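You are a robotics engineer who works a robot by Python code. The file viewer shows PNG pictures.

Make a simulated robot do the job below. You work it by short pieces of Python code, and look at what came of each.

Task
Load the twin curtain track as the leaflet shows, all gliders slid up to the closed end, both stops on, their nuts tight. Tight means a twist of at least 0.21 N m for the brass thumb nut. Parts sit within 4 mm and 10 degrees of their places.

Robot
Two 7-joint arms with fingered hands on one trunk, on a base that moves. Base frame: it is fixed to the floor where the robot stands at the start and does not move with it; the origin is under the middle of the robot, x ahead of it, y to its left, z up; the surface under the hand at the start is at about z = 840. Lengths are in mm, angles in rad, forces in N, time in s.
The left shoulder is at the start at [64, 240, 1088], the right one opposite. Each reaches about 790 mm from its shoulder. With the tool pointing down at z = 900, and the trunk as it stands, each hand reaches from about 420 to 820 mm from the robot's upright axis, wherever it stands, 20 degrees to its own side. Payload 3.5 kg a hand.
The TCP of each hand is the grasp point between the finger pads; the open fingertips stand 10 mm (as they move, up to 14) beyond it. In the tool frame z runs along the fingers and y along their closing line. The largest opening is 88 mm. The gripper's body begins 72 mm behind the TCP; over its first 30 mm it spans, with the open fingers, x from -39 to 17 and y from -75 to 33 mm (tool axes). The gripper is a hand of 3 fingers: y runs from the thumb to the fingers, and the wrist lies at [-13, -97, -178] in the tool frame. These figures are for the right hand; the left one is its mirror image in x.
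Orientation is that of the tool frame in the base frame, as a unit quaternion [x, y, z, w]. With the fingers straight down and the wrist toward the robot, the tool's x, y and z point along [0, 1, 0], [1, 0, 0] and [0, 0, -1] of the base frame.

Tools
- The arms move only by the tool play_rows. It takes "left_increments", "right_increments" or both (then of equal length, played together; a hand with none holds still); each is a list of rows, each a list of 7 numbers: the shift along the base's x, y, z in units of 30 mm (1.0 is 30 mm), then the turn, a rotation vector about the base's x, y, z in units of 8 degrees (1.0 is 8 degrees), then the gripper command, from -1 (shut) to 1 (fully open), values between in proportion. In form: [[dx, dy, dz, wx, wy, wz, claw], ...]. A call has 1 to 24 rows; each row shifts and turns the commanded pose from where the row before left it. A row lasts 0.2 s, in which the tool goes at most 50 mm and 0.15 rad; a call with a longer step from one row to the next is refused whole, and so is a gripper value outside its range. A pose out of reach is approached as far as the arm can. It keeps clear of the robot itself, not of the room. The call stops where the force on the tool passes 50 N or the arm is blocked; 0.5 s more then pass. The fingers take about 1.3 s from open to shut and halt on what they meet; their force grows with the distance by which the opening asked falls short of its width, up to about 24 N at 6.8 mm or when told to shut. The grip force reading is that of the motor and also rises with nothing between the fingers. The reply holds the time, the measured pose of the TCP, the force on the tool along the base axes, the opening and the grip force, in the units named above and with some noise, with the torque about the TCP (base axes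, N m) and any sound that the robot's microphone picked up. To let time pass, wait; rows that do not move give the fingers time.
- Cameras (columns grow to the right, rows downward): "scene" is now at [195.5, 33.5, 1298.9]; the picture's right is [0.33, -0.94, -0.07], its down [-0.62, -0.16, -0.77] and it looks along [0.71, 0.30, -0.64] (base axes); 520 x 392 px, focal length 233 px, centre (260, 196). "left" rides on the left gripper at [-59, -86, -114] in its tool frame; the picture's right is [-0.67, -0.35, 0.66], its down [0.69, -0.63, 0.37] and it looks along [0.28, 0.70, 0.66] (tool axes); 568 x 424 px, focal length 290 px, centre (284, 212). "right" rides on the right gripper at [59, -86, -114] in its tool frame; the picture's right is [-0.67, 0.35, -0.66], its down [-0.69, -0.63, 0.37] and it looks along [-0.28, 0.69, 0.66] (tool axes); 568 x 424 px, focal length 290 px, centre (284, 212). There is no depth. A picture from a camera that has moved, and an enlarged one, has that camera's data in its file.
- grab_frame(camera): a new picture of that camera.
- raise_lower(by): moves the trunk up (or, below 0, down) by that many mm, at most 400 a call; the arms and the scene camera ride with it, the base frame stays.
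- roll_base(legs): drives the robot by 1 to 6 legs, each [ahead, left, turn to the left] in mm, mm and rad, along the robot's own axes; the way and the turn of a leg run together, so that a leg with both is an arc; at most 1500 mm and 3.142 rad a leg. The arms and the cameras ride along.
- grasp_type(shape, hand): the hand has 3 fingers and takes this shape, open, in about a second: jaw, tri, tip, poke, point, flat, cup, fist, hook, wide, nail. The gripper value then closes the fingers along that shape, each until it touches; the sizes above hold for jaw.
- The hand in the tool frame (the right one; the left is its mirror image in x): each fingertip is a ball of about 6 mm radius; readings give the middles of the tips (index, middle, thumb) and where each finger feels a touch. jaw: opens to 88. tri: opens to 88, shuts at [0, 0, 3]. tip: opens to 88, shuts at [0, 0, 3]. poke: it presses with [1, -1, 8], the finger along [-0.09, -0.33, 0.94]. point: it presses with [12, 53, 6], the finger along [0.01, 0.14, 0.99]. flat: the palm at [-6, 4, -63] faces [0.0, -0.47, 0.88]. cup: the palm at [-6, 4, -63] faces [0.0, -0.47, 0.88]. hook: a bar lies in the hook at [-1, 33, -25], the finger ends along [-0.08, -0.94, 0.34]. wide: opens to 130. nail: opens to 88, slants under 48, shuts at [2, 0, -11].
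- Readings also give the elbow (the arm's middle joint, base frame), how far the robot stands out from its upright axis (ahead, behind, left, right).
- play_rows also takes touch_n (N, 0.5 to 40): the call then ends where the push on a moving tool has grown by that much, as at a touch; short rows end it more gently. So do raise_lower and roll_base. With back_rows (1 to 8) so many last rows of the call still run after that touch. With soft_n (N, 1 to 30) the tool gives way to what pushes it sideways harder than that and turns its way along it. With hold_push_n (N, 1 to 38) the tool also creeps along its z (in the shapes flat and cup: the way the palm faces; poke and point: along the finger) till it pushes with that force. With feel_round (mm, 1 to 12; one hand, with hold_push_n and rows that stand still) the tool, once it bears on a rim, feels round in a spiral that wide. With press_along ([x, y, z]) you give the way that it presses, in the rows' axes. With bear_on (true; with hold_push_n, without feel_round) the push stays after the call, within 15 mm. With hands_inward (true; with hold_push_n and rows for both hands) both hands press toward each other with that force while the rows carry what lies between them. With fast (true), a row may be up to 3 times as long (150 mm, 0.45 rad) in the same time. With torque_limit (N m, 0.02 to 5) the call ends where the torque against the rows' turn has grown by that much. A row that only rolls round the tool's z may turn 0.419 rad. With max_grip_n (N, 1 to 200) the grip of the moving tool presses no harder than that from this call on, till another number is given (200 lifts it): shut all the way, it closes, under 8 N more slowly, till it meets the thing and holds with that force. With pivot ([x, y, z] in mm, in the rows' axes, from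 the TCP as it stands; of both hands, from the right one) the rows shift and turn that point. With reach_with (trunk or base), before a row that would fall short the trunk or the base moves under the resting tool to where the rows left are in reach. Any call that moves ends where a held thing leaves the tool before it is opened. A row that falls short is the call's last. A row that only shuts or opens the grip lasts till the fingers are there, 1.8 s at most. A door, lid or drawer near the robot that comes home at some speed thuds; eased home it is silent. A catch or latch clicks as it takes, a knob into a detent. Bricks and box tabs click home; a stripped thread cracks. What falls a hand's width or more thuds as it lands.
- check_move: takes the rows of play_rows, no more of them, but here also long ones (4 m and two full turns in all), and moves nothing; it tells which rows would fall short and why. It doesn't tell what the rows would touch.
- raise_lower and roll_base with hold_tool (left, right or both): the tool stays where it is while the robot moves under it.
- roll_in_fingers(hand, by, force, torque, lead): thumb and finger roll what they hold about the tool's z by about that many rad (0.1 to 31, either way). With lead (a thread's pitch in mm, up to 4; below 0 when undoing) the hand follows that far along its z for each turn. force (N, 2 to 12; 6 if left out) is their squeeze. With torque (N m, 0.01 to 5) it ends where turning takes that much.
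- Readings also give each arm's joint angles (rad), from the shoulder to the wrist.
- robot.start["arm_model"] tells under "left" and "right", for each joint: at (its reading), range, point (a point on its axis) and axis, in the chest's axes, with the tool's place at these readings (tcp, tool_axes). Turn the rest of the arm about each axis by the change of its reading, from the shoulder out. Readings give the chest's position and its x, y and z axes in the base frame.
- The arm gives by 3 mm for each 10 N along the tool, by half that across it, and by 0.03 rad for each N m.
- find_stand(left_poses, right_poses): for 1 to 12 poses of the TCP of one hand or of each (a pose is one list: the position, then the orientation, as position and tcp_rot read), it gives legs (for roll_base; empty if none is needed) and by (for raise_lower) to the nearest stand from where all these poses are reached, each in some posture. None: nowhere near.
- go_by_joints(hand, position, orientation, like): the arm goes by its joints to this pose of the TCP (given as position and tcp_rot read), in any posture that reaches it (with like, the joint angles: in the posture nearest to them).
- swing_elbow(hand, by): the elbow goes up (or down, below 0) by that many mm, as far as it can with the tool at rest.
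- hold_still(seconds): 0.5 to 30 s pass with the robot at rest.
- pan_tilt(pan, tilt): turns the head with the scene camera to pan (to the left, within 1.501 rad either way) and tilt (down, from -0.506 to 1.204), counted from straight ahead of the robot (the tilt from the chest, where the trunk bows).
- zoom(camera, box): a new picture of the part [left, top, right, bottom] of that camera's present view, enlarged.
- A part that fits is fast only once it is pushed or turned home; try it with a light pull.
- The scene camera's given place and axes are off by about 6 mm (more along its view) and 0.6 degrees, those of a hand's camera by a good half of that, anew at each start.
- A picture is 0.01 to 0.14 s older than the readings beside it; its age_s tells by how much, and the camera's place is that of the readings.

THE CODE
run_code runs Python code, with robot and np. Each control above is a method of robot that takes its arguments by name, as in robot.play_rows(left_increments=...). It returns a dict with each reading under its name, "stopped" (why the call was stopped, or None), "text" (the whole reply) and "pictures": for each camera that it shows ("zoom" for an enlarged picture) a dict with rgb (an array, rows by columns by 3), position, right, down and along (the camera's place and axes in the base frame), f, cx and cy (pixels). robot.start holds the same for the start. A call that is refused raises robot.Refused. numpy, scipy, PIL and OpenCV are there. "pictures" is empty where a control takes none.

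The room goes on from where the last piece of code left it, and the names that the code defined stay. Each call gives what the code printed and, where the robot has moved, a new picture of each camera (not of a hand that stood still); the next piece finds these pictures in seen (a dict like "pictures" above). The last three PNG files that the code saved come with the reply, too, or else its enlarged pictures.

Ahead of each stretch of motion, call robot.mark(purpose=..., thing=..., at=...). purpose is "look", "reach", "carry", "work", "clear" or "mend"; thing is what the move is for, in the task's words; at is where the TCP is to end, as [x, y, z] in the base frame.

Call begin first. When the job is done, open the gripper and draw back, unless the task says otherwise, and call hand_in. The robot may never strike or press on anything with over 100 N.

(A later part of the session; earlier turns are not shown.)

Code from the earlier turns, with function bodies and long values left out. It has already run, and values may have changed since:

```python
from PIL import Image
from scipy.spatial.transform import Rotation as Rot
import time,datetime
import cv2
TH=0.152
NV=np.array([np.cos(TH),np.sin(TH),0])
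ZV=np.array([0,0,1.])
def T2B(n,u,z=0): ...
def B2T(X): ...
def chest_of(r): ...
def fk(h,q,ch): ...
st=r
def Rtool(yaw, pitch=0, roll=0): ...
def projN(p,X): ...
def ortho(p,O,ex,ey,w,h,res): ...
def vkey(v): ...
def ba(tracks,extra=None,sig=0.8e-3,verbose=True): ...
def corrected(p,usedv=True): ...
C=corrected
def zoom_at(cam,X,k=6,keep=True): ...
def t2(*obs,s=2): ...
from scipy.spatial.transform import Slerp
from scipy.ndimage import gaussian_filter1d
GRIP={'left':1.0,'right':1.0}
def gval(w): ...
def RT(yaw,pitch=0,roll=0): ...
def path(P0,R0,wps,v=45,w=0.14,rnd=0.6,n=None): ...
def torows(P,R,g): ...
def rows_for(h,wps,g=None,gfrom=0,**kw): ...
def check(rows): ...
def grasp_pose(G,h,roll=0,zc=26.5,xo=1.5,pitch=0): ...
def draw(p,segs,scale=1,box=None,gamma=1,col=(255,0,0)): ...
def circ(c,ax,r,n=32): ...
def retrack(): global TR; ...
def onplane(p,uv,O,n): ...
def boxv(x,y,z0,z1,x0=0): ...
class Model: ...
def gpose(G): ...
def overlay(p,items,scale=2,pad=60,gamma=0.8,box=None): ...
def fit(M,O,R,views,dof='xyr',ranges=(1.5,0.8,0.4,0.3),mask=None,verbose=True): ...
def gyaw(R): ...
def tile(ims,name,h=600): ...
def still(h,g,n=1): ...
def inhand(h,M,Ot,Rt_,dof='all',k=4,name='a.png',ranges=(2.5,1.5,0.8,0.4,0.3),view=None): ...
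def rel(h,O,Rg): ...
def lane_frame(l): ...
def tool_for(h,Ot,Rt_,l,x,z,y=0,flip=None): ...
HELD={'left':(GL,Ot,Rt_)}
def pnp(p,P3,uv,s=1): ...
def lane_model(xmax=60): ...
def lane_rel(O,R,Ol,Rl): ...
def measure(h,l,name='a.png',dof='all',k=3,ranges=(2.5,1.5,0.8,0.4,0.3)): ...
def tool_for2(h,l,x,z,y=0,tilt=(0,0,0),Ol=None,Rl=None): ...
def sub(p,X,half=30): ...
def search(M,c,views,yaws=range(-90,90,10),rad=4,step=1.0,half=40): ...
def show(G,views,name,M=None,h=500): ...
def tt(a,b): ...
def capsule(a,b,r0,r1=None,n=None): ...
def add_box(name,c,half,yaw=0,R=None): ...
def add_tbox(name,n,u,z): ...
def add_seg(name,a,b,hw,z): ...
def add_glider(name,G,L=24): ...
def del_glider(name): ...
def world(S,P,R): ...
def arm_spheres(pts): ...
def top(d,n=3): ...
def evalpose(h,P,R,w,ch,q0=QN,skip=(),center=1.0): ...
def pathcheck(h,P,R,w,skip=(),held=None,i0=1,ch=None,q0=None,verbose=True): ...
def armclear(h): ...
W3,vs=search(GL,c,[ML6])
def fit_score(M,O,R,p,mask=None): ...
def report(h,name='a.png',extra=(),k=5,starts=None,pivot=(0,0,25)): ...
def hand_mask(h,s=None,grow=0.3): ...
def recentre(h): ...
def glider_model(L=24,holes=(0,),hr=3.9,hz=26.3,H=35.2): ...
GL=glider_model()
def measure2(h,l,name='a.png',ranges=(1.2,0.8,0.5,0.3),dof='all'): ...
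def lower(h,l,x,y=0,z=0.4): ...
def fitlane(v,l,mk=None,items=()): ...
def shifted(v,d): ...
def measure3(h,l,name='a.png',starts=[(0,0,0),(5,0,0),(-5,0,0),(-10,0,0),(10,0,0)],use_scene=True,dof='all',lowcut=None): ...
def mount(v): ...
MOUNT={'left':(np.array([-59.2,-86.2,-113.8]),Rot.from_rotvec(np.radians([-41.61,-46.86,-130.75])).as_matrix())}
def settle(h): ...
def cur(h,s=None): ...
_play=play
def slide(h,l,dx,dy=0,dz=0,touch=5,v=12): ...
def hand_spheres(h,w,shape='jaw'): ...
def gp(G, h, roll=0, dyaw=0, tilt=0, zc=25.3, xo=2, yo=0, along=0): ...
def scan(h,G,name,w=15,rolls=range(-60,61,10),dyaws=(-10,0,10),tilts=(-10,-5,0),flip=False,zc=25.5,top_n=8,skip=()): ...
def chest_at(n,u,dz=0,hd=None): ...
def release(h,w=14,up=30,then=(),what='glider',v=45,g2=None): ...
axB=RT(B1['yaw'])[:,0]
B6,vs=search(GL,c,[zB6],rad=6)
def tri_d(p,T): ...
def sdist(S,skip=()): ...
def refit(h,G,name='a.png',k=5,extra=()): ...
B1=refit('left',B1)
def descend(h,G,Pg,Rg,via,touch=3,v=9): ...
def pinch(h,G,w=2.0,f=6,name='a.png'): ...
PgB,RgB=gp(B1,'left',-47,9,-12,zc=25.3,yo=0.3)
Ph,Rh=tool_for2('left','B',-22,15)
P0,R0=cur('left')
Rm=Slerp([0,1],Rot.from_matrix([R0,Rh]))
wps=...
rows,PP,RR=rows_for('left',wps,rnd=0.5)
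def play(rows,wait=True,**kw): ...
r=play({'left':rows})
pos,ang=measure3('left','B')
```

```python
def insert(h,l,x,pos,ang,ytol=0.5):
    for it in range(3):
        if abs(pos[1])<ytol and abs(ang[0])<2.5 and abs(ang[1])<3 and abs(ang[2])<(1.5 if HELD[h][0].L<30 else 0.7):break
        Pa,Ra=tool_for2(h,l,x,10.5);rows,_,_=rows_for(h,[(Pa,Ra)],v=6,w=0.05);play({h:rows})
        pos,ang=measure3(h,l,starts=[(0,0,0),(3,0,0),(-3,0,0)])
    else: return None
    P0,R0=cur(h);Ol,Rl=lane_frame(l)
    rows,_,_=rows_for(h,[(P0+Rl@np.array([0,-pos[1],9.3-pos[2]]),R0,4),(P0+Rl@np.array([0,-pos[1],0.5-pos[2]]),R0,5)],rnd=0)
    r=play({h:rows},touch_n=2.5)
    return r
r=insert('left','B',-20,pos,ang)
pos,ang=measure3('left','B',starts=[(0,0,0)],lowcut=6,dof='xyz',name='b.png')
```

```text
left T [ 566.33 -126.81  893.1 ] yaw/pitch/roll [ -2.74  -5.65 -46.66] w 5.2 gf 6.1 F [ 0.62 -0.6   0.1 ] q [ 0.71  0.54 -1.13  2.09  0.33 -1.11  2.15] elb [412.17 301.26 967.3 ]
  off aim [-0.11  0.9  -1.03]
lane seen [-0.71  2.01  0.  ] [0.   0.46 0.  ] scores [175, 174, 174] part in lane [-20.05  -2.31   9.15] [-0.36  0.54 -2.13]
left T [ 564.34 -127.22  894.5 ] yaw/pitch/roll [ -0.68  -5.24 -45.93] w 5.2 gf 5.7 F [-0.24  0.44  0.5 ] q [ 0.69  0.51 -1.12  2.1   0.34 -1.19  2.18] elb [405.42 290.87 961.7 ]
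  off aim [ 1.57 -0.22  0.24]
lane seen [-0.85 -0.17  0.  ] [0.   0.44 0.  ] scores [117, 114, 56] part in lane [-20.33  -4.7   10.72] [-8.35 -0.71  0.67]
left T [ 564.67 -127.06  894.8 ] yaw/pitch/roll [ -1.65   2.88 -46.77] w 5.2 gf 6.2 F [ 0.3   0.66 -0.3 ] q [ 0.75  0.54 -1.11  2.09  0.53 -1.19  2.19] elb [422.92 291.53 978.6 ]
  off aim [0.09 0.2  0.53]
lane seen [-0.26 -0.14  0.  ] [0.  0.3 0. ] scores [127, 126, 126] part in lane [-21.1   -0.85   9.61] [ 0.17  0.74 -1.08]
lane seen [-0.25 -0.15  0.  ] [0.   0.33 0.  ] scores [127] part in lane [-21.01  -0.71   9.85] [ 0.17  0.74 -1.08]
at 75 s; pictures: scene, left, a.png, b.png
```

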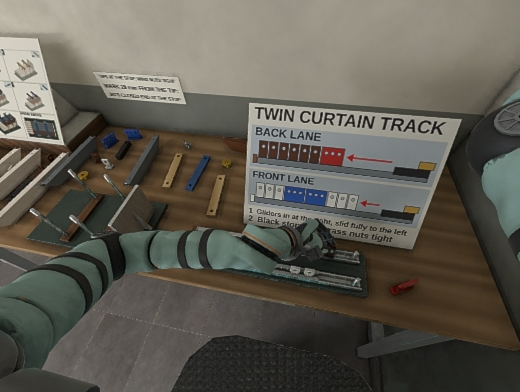

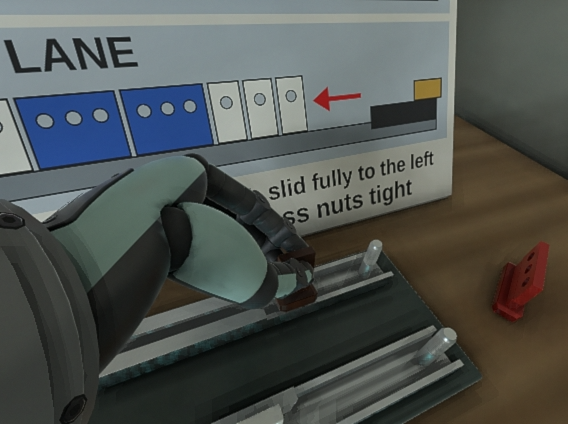

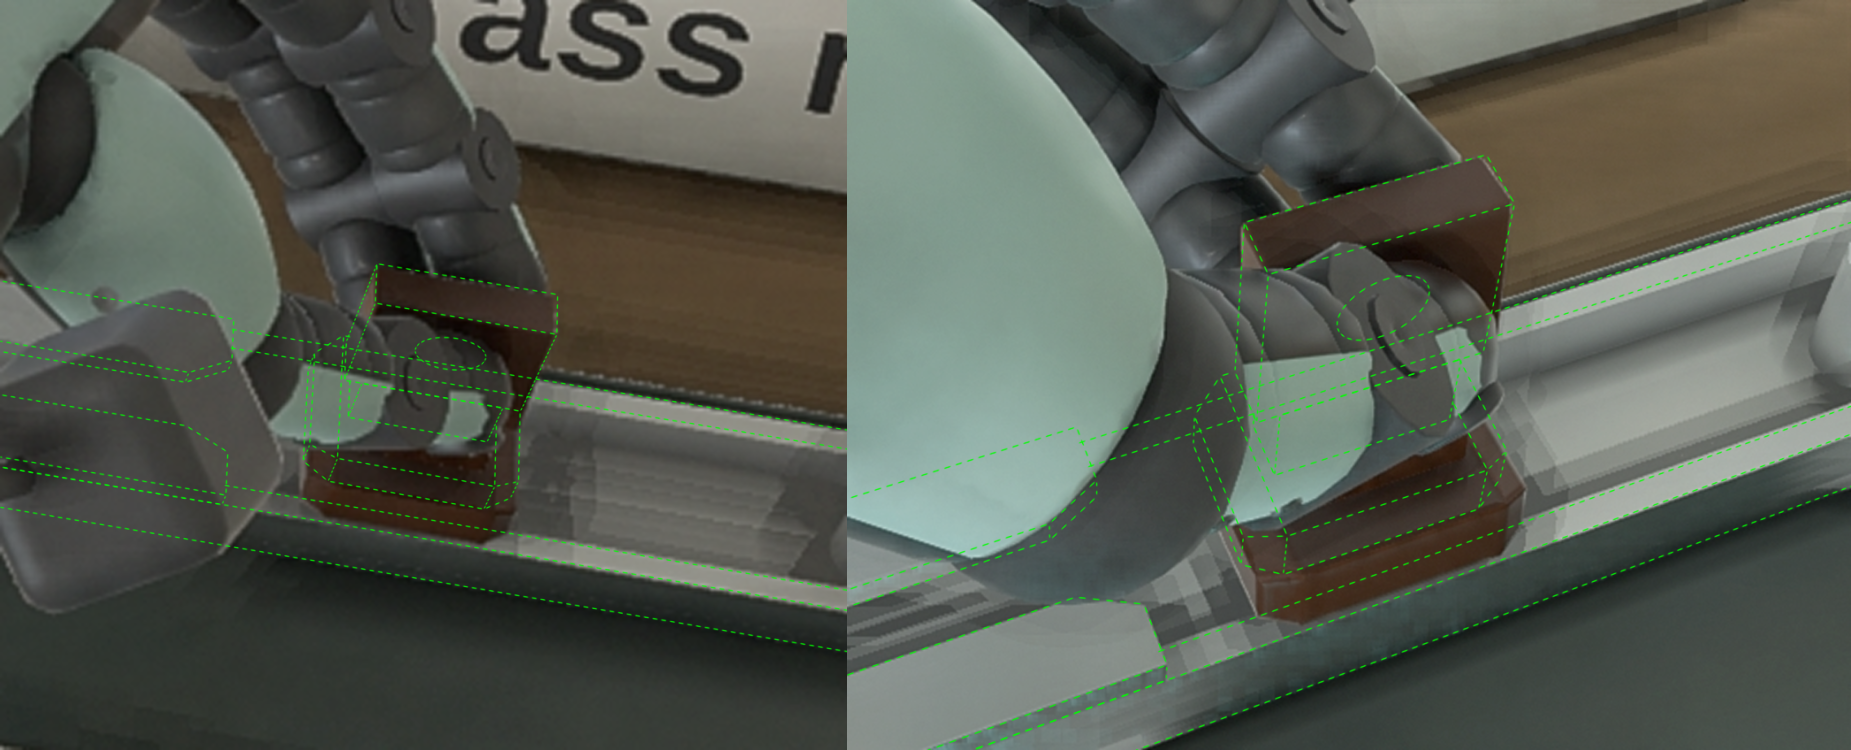

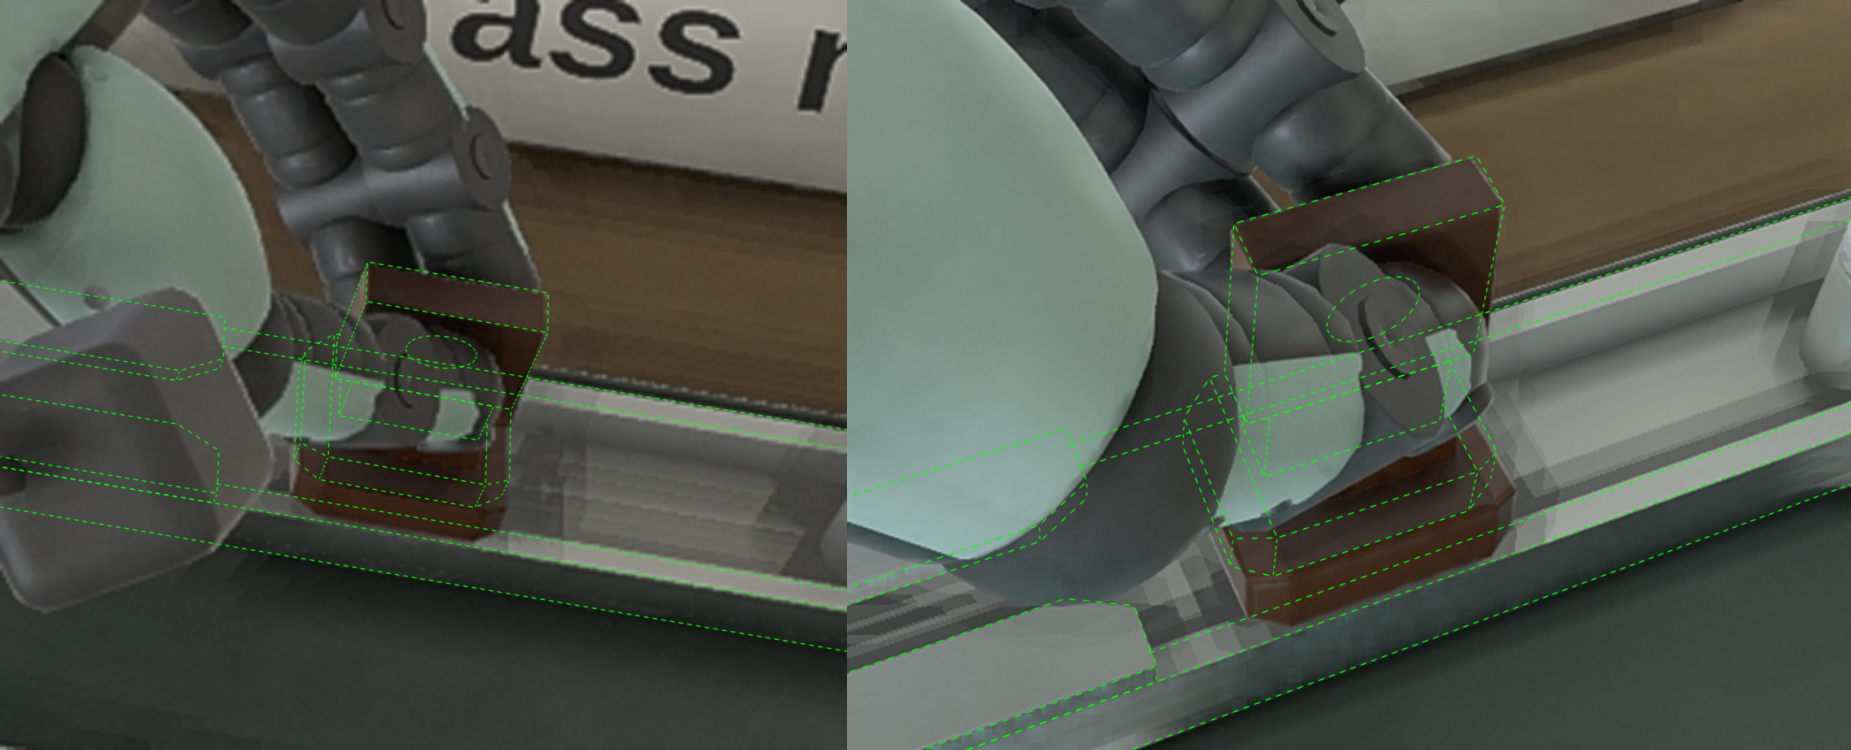

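```python
def track_model():
    parts=[];circs=[]
    for yo in(0,-60):
        parts.append(np.array([[x,yo+y,z] for x in(-90,150) for y in(-11.5,11.5) for z in(-3,0)],float))
        for s in(-1,1):
            parts.append(np.array([[x,yo+s*y,z] for x in(-90,150) for y in(9,11.5) for z in(0,7.7)],float))
            parts.append(np.array([[x,yo+s*y,z] for x,y in((0,11.5),(0,6),(5,3.5),(150,3.5),(150,11.5)) for z in(7.7,10.5)],float))
        circs.append(((-75.8,yo,32.5),(0,0,1),3.0))
    M=Model(parts,circs);yl=np.where(M.P[:,1]<-30,M.P[:,1]+60,M.P[:,1])
    k=(M.P[:,0]<149.9)&((M.P[:,2]>7.6)|((M.P[:,2]<-2.9)&(yl>11)))&~((np.abs(M.P[:,2]-7.7)<.01)&(M.P[:,0]>0)&(np.abs(yl)>8))
    M.P=M.P[k];M.D=M.D[k];return M
TM=track_model()
def body_mask(h):
    P,R=cur(h);ft=np.array(st[h+'_fingertips']);S0=hand_spheres(h,-2*ft[2,1]-12.4);cam=MOUNT[h][0]
    Sh=world(S0[np.linalg.norm(S0[:,:3]-cam,axis=1)>S0[:,3]+12],P,R);Ss=world(S0,P,R)
    Ss=np.vstack([Ss,arm_spheres(fk(h,st[h+'_joint angles'],chest_of(st))[2])])
    def m(p,X,uv):
        S=Ss if p['cam']=='scene' else Sh
        c=C(p)['position'];d=X-c;L=np.linalg.norm(d,axis=1);d=d/L[:,None];v=S[:,:3]-c
        t=d@v.T;d2=(v**2).sum(1)[None]-t**2
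        return ~((d2<(S[:,3]+1.5)**2)&(t<L[:,None]+3)&(t>0)).any(1)
    return m
def track_offset(v,mk,items,dof):
    Ol,Rl=lane_frame('F')
    hulls=[cv2.convexHull(projN(C(v),M.P@R.T+O)[0].astype(np.float32)) for M,O,R in items]
    def m(p,X,uv):
        ok=mk(p,X,uv)
        for hull in hulls: ok&=np.array([cv2.pointPolygonTest(hull,(float(a),float(b)),True)<-6 for a,b in uv])
        return ok
    out=[]
    for d in([(0,0,0),(0,1,0),(0,-1,0)] if v['cam']!='scene' else[(0,0,0)]):
        O2,R2=fit(TM,Ol+Rl@np.array(d,float),Rl,[v],dof=dof,ranges=(1.3,0.8,0.5,0.35),mask=m,verbose=False);out.append((fit_score(TM,O2,R2,v,m),O2-Ol))
    return max(out,key=lambda a:a[0])[1]
def measure4(h,l,name='a.png',starts=[(0,0,0),(4,0,0),(-4,0,0)],M_k=None,inhand=True):
    M,Ot,Rt_=HELD[h];P,R=cur(h);O,Rg=P+R@Ot,R@Rt_;Ol,Rl=lane_frame(l);mk0=hand_mask(h);mkb=body_mask(h);cen=O+Rg@M.P.mean(0)
    zA=zoom_at(h,cen,k=M_k or(4.5 if M.L<30 else 3));zw=zoom_at(h,lane_frame('F')[0]-30*Rl[:,0]+30*NV,k=1.7);zs=zoom_at('scene',cen,k=6)
    if inhand:
        piv=O+Rg@np.array([0,0,25.]);out=[]
        for rvv in starts:
            dR=Rot.from_rotvec(Rg@np.radians(rvv)).as_matrix()
            O2,R2=fit(M,piv+dR@(O-piv),dR@Rg,[zA],dof='all',ranges=(1.0,0.7,0.5,0.3),mask=mk0,verbose=False);out.append((fit_score(M,O2,R2,zA,mk0),O2,R2))
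        out.sort(key=lambda a:-a[0]);_,O,Rg=out[0];print('in-hand scores',[round(o[0]) for o in out])
    dh=track_offset(zw,mkb,[(M,O,Rg)],'xyz');ds=track_offset(zs,mkb,[(M,O,Rg)],[0,1])
    ds=ds-Rl[:,0]*(ds@Rl[:,0])
    zs2=shifted(zs,ds-dh)
    # slide along the hand camera's ray to agree with the scene camera
    rayv=cen-C(zA)['position'];rayv/=np.linalg.norm(rayv);ts=np.arange(-3,3.01,0.25)
    sc=[fit_score(M,O+t*rayv,Rg,zs2,mk0) for t in ts];t=ts[int(np.argmax(gaussian_filter1d(sc,1)))]
    O1,R1=O+t*rayv,Rg
    if inhand:O1,R1=fit(M,O1,Rg,[zA,zs2],dof='all',ranges=(0.5,0.35),mask=mk0,verbose=False)
    HELD[h]=(M,)+rel(h,O1,R1);DH[h]=dh
    pos,ang=lane_rel(O1,R1,Ol+dh,Rl);print('track seen',Rl.T@dh,Rl.T@ds,'ray',t,'| part in lane',pos,ang,'| hand cam only',lane_rel(O,Rg,Ol+dh,Rl)[0])
    F=lane_frame('F')[0]+dh
    tile([overlay(zs2,[(M,O1,R1),(TM,F,Rl)],scale=4,box=[130,80,390,310]),overlay(zA,[(M,O1,R1),(TM,F,Rl)],box=[0,0,568,424])],name,750)
    return pos,ang
DH={}
t0=time.time();pos,ang=measure4('left','B',starts=[(0,0,0),(-5,0,0),(-9,0,0),(-13,0,0),(5,0,0),(9,0,0)]);print(time.time()-t0)
```

```text
in-hand scores [79, 79, 48, 45, 33, 16]
track seen [-0.43 -0.31 -0.06] [0.   0.27 0.  ] ray 2.5 | part in lane [-20.5    4.26   9.4 ] [ 8.9   0.37 -1.31] | hand cam only [-19.89   5.    10.85]
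9.672337055206299
at 75 s; pictures: a.png
```

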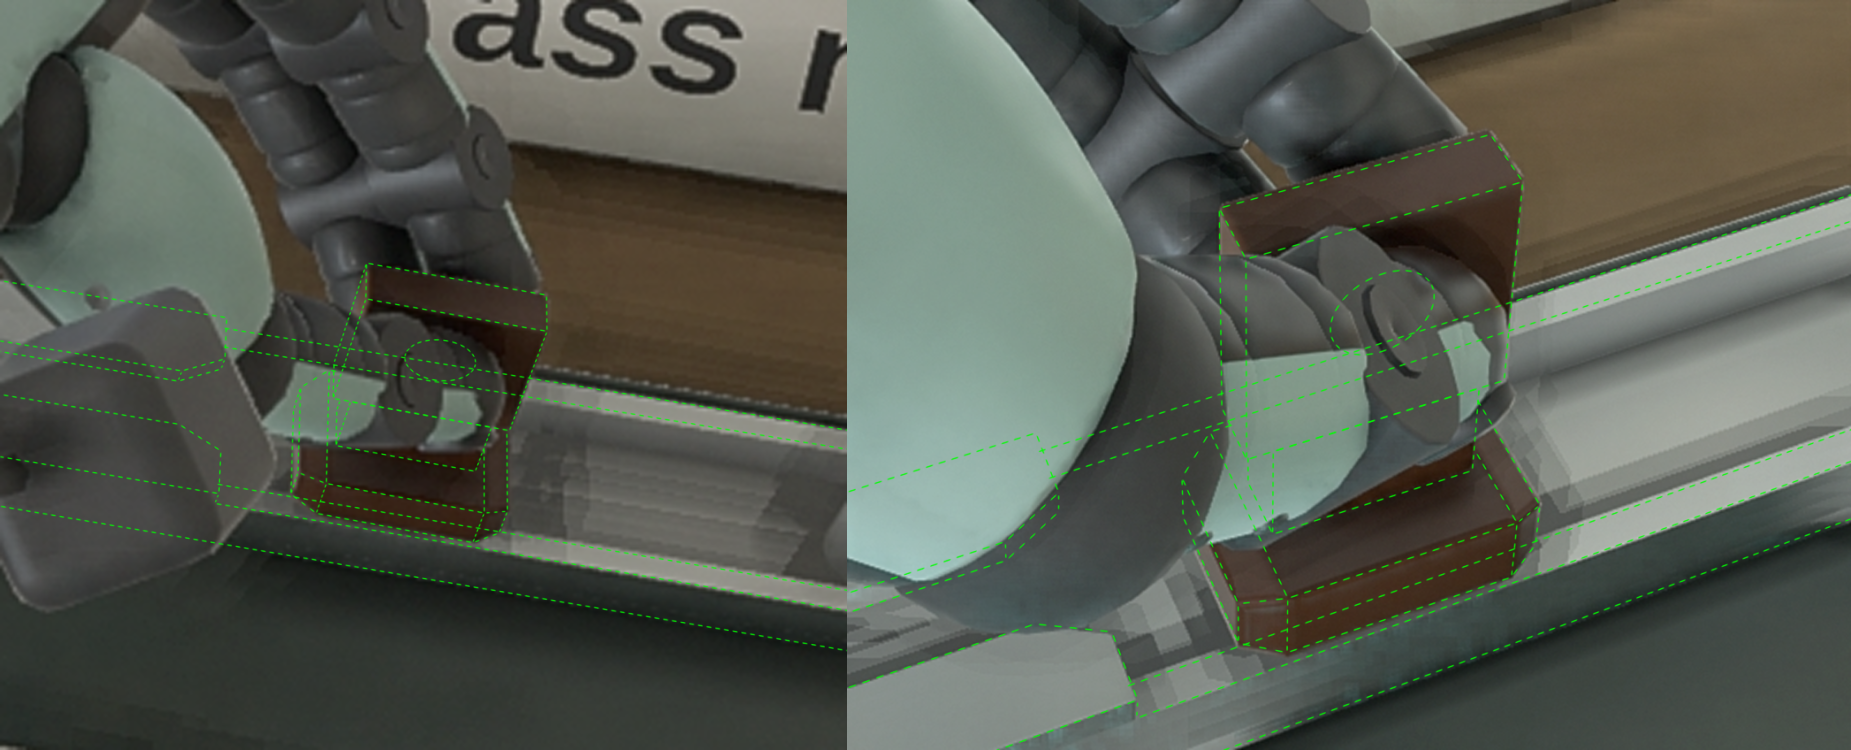

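```python
def aim(h,l,x,z,y=0,tilt=(0,0,0)):
    Ol,Rl=lane_frame(l);return tool_for2(h,l,x,z,y,tilt,Ol+DH.get(h,np.zeros(3)),Rl)
def lower(h,l,pos,zend=0.5):
    P0,R0=cur(h);Ol,Rl=lane_frame(l)
    wps=[(P0+Rl@np.array([0,-pos[1],min(9.0-pos[2],-0.2)]),R0,4),(P0+Rl@np.array([0,-pos[1],zend-pos[2]]),R0,5)]
    rows,_,_=rows_for(h,wps,rnd=0)
    return play({h:rows},touch_n=2.5)
robot.mark(purpose='mend',thing='brown glider 1, off centre over the bay',at=aim('left','B',-20,10)[0].tolist())
rows,_,_=rows_for('left',[aim('left','B',-20,10.3)],v=4,w=0.06);play({'left':rows})
pos,ang=measure4('left','B')
if abs(pos[1])<1.0 and abs(ang[0])<2.5 and abs(ang[2])<2.5:
    robot.mark(purpose='carry',thing='brown glider 1 into the back lane',at=aim('left','B',-20,0)[0].tolist())
    r=lower('left','B',pos)
    pos,ang=measure4('left','B',name='b.png',inhand=False)
```

```text
left T [ 561.75 -126.31  896.5 ] yaw/pitch/roll [ -0.06  -5.75 -46.5 ] w 5.2 gf 5.4 F [ 0.98  0.46 -0.1 ] q [ 0.68  0.51 -1.13  2.11  0.3  -1.2   2.19] elb [404.93 291.65 958.5 ]
  off aim [-1.17 -0.58 -0.73]
in-hand scores [78, 78, 78]
track seen [-0.65 -0.22 -0.55] [-0.    0.36  0.  ] ray -0.25 | part in lane [-19.41   2.64  12.3 ] [-0.34 -1.16  1.1 ] | hand cam only [-19.68   2.15  11.46]
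at 76 s; pictures: scene, left, a.png
```

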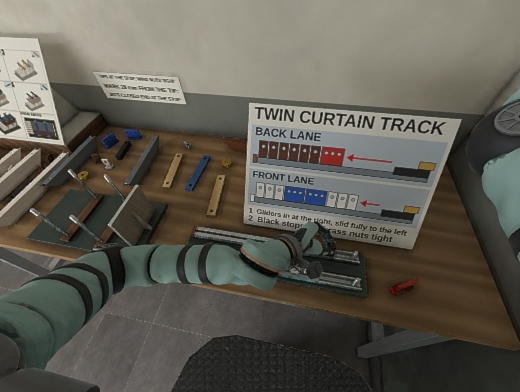

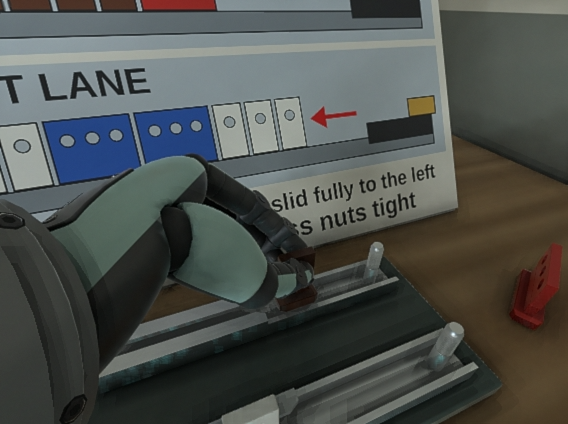

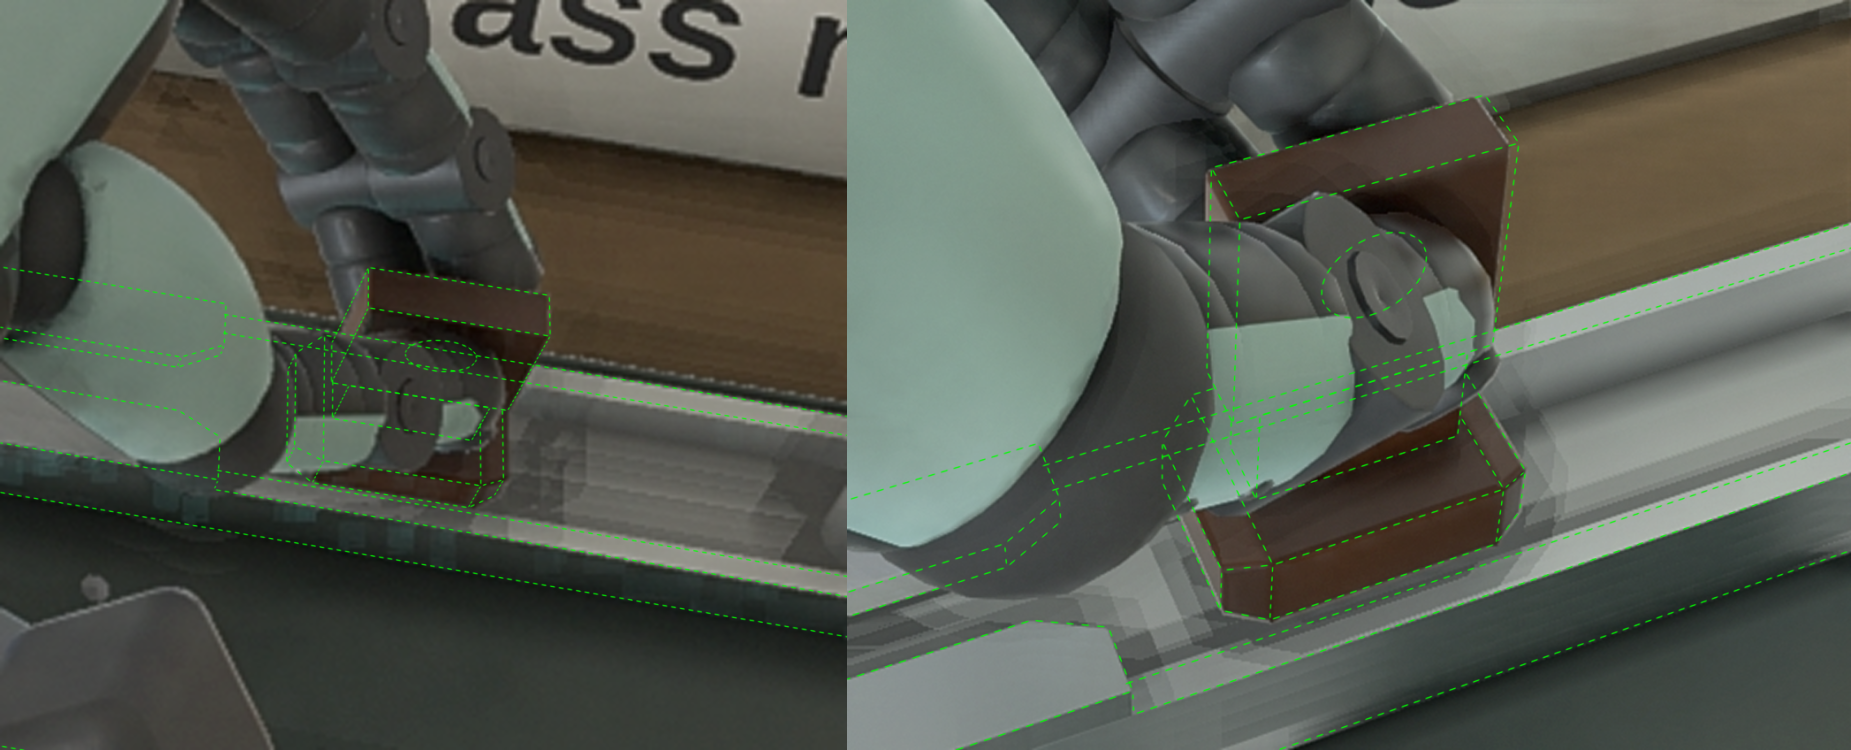

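```python
P0,R0=cur('left');Ol,Rl=lane_frame('B')
rows,_,_=rows_for('left',[(P0+Rl@np.array([0,-2.3,-1.5]),R0)],v=3);play({'left':rows})
pos,ang=measure4('left','B',inhand=False)
if abs(pos[1])<0.9:
    robot.mark(purpose='carry',thing='brown glider 1 into the back lane',at=aim('left','B',-20,0)[0].tolist())
    r=lower('left','B',pos)
    pos,ang=measure4('left','B',name='b.png',inhand=False)
```

```text
left T [ 565.11 -126.83  894.4 ] yaw/pitch/roll [ -0.09  -5.67 -46.57] w 5.2 gf 5.7 F [ 0.17  0.48 -0.9 ] q [ 0.68  0.51 -1.12  2.1   0.3  -1.18  2.19] elb [405.31 292.81 961.  ]
  off aim [-0.81  0.58  1.17]
track seen [-0.28  0.85  0.99] [0.   0.31 0.  ] ray -0.25 | part in lane [-19.14   0.27  10.63] [-0.25 -1.13  1.  ] | hand cam only [-19.21   0.12  10.44]
STOPPED: stopped in row 3 (left hand): the force on the tool changed by as much as was asked; the commanded pose now lies on the row's line, as far along as the tool got
left T [ 565.2  -127.55  890.6 ] yaw/pitch/roll [ -0.09  -5.67 -46.57] w 5.1 gf 5.9 F [-0.28  0.14  0.5 ] q [ 0.68  0.51 -1.13  2.09  0.29 -1.17  2.18] elb [403.11 286.37 958.3 ]
track seen [-1.3  -0.85  0.52] [0.   0.39 0.  ] ray -1.0 | part in lane [-19.62   0.1    8.39] [-0.25 -1.08  0.96] | hand cam only [-19.9   -0.49   7.63]
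at 78 s; pictures: scene, left, a.png, b.png
```

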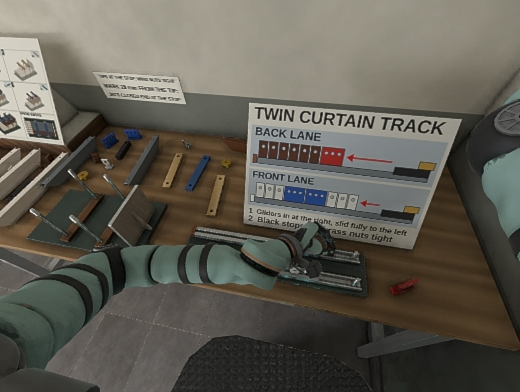

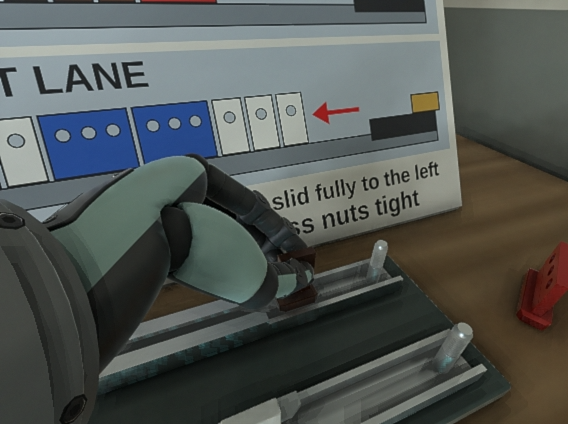

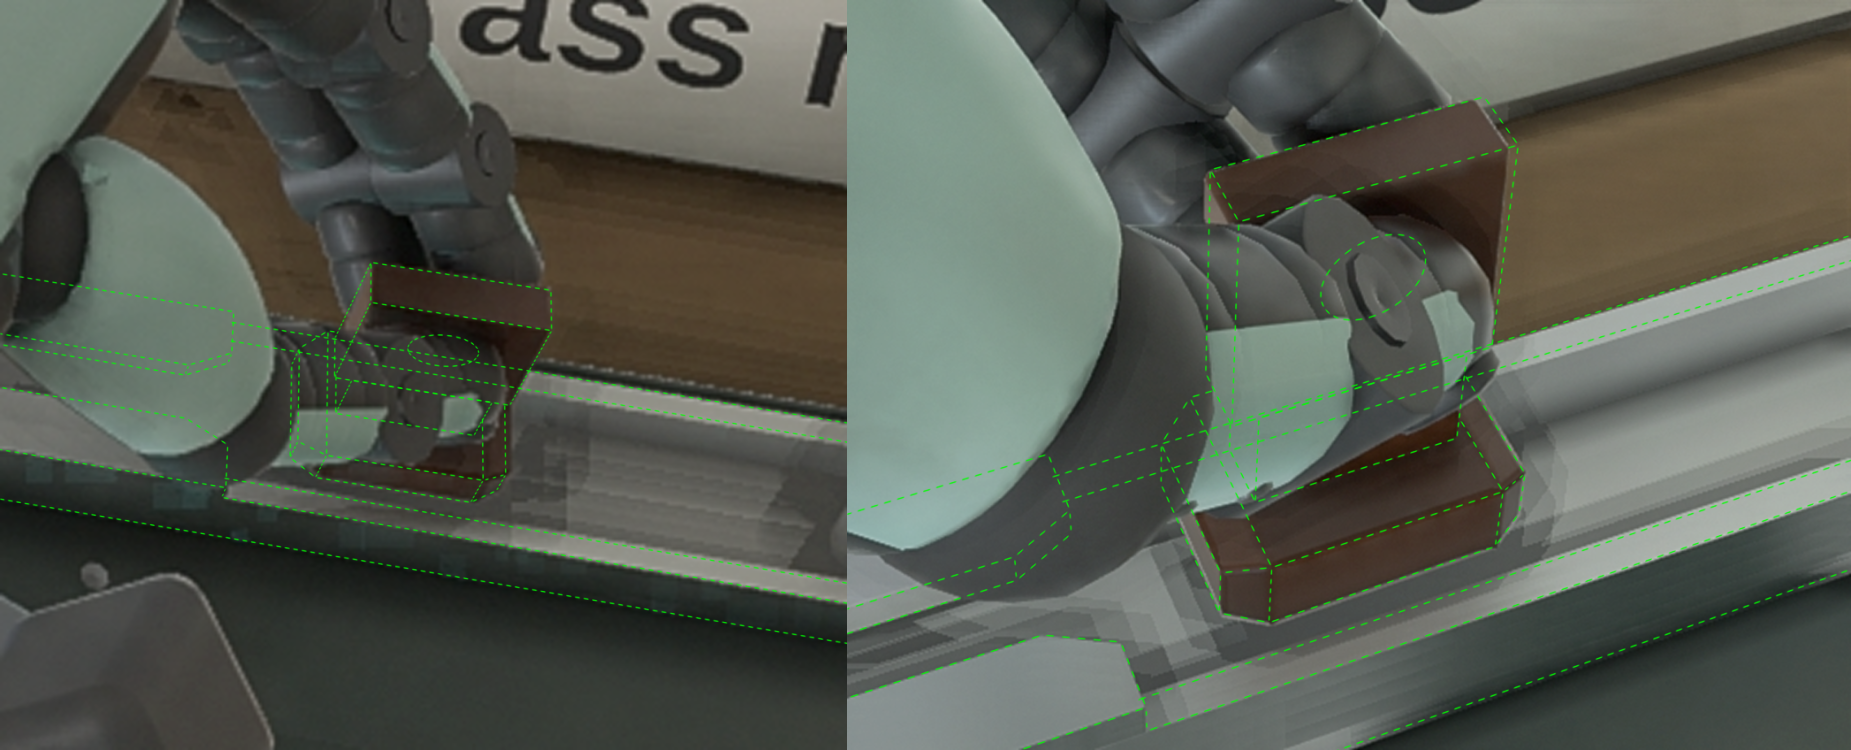

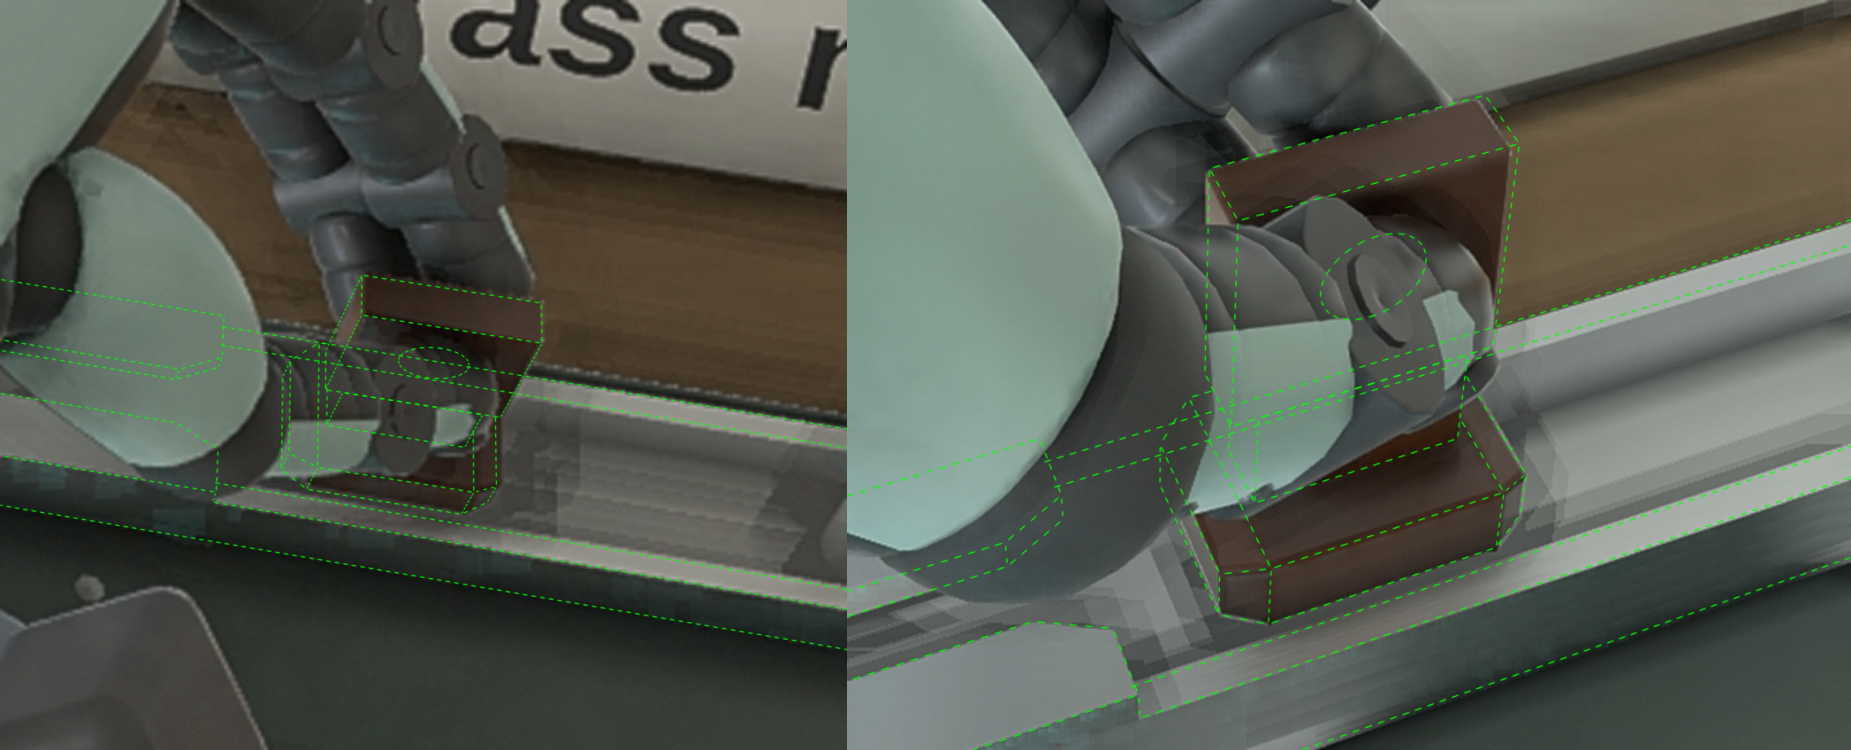

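```python
M,Ot,Rt_=HELD['left'];P,R=cur('left');O,Rg=P+R@Ot,R@Rt_;Ol,Rl=lane_frame('B');F=lane_frame('F')[0]
zs=zoom_at('scene',O,k=6);za=zoom_at('left',O+8*Rl[:,1]-8*Rl[:,0],k=6)
def lines(Ol,ys,z,x0=-70,x1=0): return [np.array([Ol+Rl@np.array([x,y,z]) for x in np.linspace(x,x+3,2)]) for y in ys for x in np.arange(x0,x1,8)]
a=draw(C(zs),lines(Ol+0.35*Rl[:,1],(-11.5,-9,9,11.5),7.7),8,[200,130,400,250],gamma=0.7)
Image.fromarray(a).save('a.png')
Image.fromarray(draw(C(za),lines(Ol+DH['left'],(-11.5,-9,9,11.5),7.7),2.5,gamma=0.7)).save('b.png')
print(st['left_mean force'] if 'left_mean force' in st else '',st['left_fingertips'],st['left_touch'])
```

```text
[[-4.2, 6.2, 1.6], [9.1, 6.6, 3.5], [-0.9, -7.2, 2.4]] [[-5.0, 2.0, 1.9], [9.3, 1.2, 3.0], [-0.2, -3.7, 1.2]]
at 78 s; pictures: a.png, b.png
```

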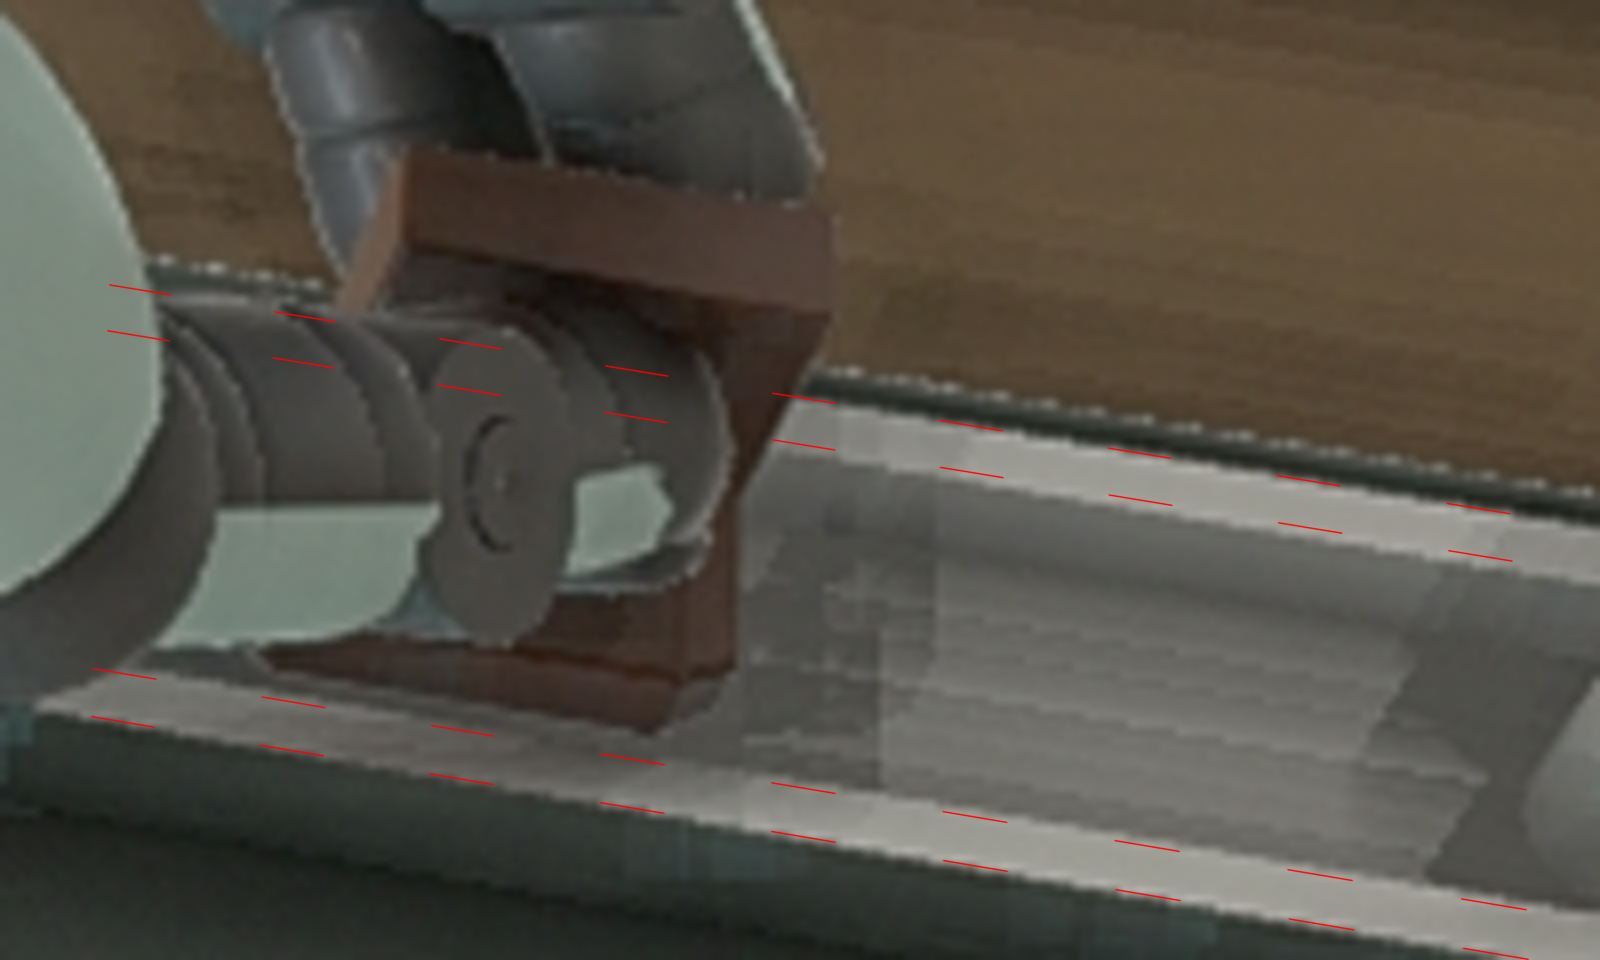

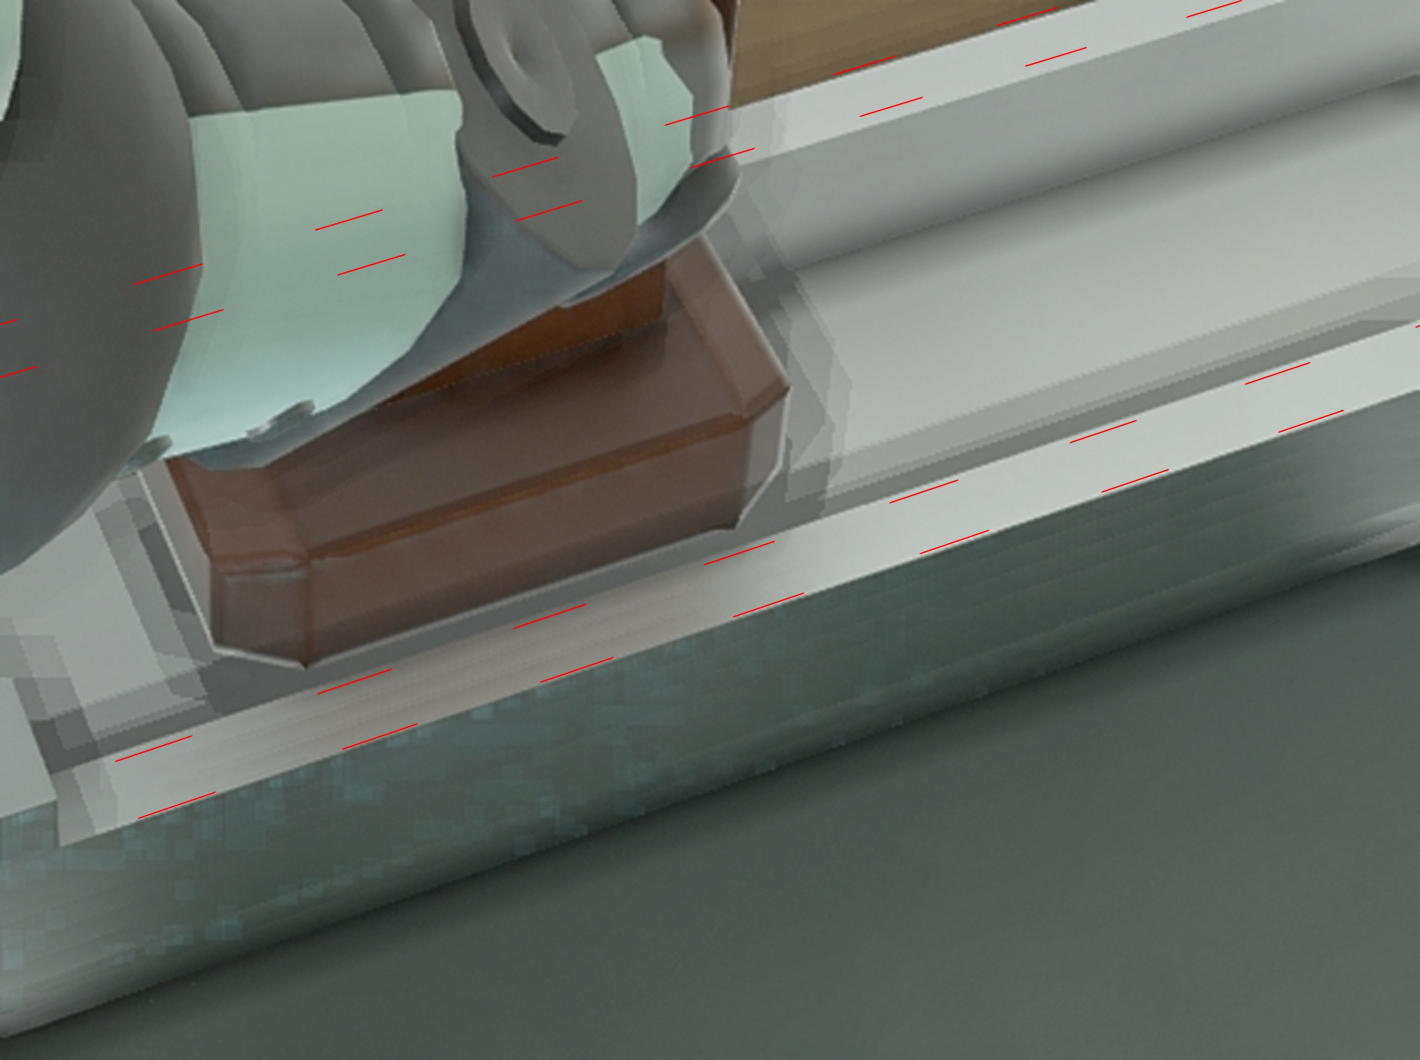

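```python
def track_model():
    parts=[];circs=[]
    for yo in(0,-60):
        parts.append(np.array([[x,yo+y,z] for x in(-90,150) for y in(-11.5,11.5) for z in(-3,0)],float))
        for s in(-1,1):
            parts.append(np.array([[x,yo+s*y,z] for x in(-90,150) for y in(8.5,11.5) for z in(0,7.7)],float))
            parts.append(np.array([[x,yo+s*y,z] for x,y in((0,11.5),(0,6),(5,3.5),(150,3.5),(150,11.5)) for z in(7.7,10.5)],float))
        circs.append(((-75.8,yo,32.5),(0,0,1),3.0))
    M=Model(parts,circs);yl=np.where(M.P[:,1]<-30,M.P[:,1]+60,M.P[:,1])
    k=(M.P[:,0]<149.9)&((M.P[:,2]>7.6)|((M.P[:,2]<-2.9)&(yl>11)))&~((np.abs(M.P[:,2]-7.7)<.01)&(M.P[:,0]>0)&(np.abs(yl)>8))
    M.P=M.P[k];M.D=M.D[k]
    # the bay's wall edges, which the cut above removed for long edges
    return M
TM=track_model();print(((np.abs(TM.P[:,1]-8.5)<.01)&(TM.P[:,0]<0)).sum())
P0,R0=cur('left');Ol,Rl=lane_frame('B')
d=lambda y,z:P0+Rl@np.array([0,y,z])
rows=torows(np.array([P0,d(0.3,1.0),d(0.75,1.0),d(0.75,-1.5),d(0.7,-4.5),d(0.65,-7.2)]),Rot.from_matrix([R0]*6),GRIP['left'])
r=play({'left':rows},touch_n=2.5)
pos,ang=measure4('left','B',inhand=False)
```

```text
90
STOPPED: stopped in row 5 (left hand): the force on the tool changed by as much as was asked; the commanded pose now lies on the row's line, as far along as the tool got
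left T [ 564.76 -126.47  890.8 ] yaw/pitch/roll [ -0.09  -5.67 -46.57] w 6.1 gf 6.0 F [-0.35  0.36  0.1 ] q [ 0.67  0.51 -1.12  2.09  0.29 -1.17  2.18] elb [403.33 291.09 961.5 ]
track seen [-0.3   0.1  -0.05] [-0.    0.36  0.  ] ray 3.0 | part in lane [-19.89  -0.42   5.96] [-0.28 -1.17  1.06] | hand cam only [-19.06   1.35   8.23]
at 79 s; pictures: scene, a.png
```

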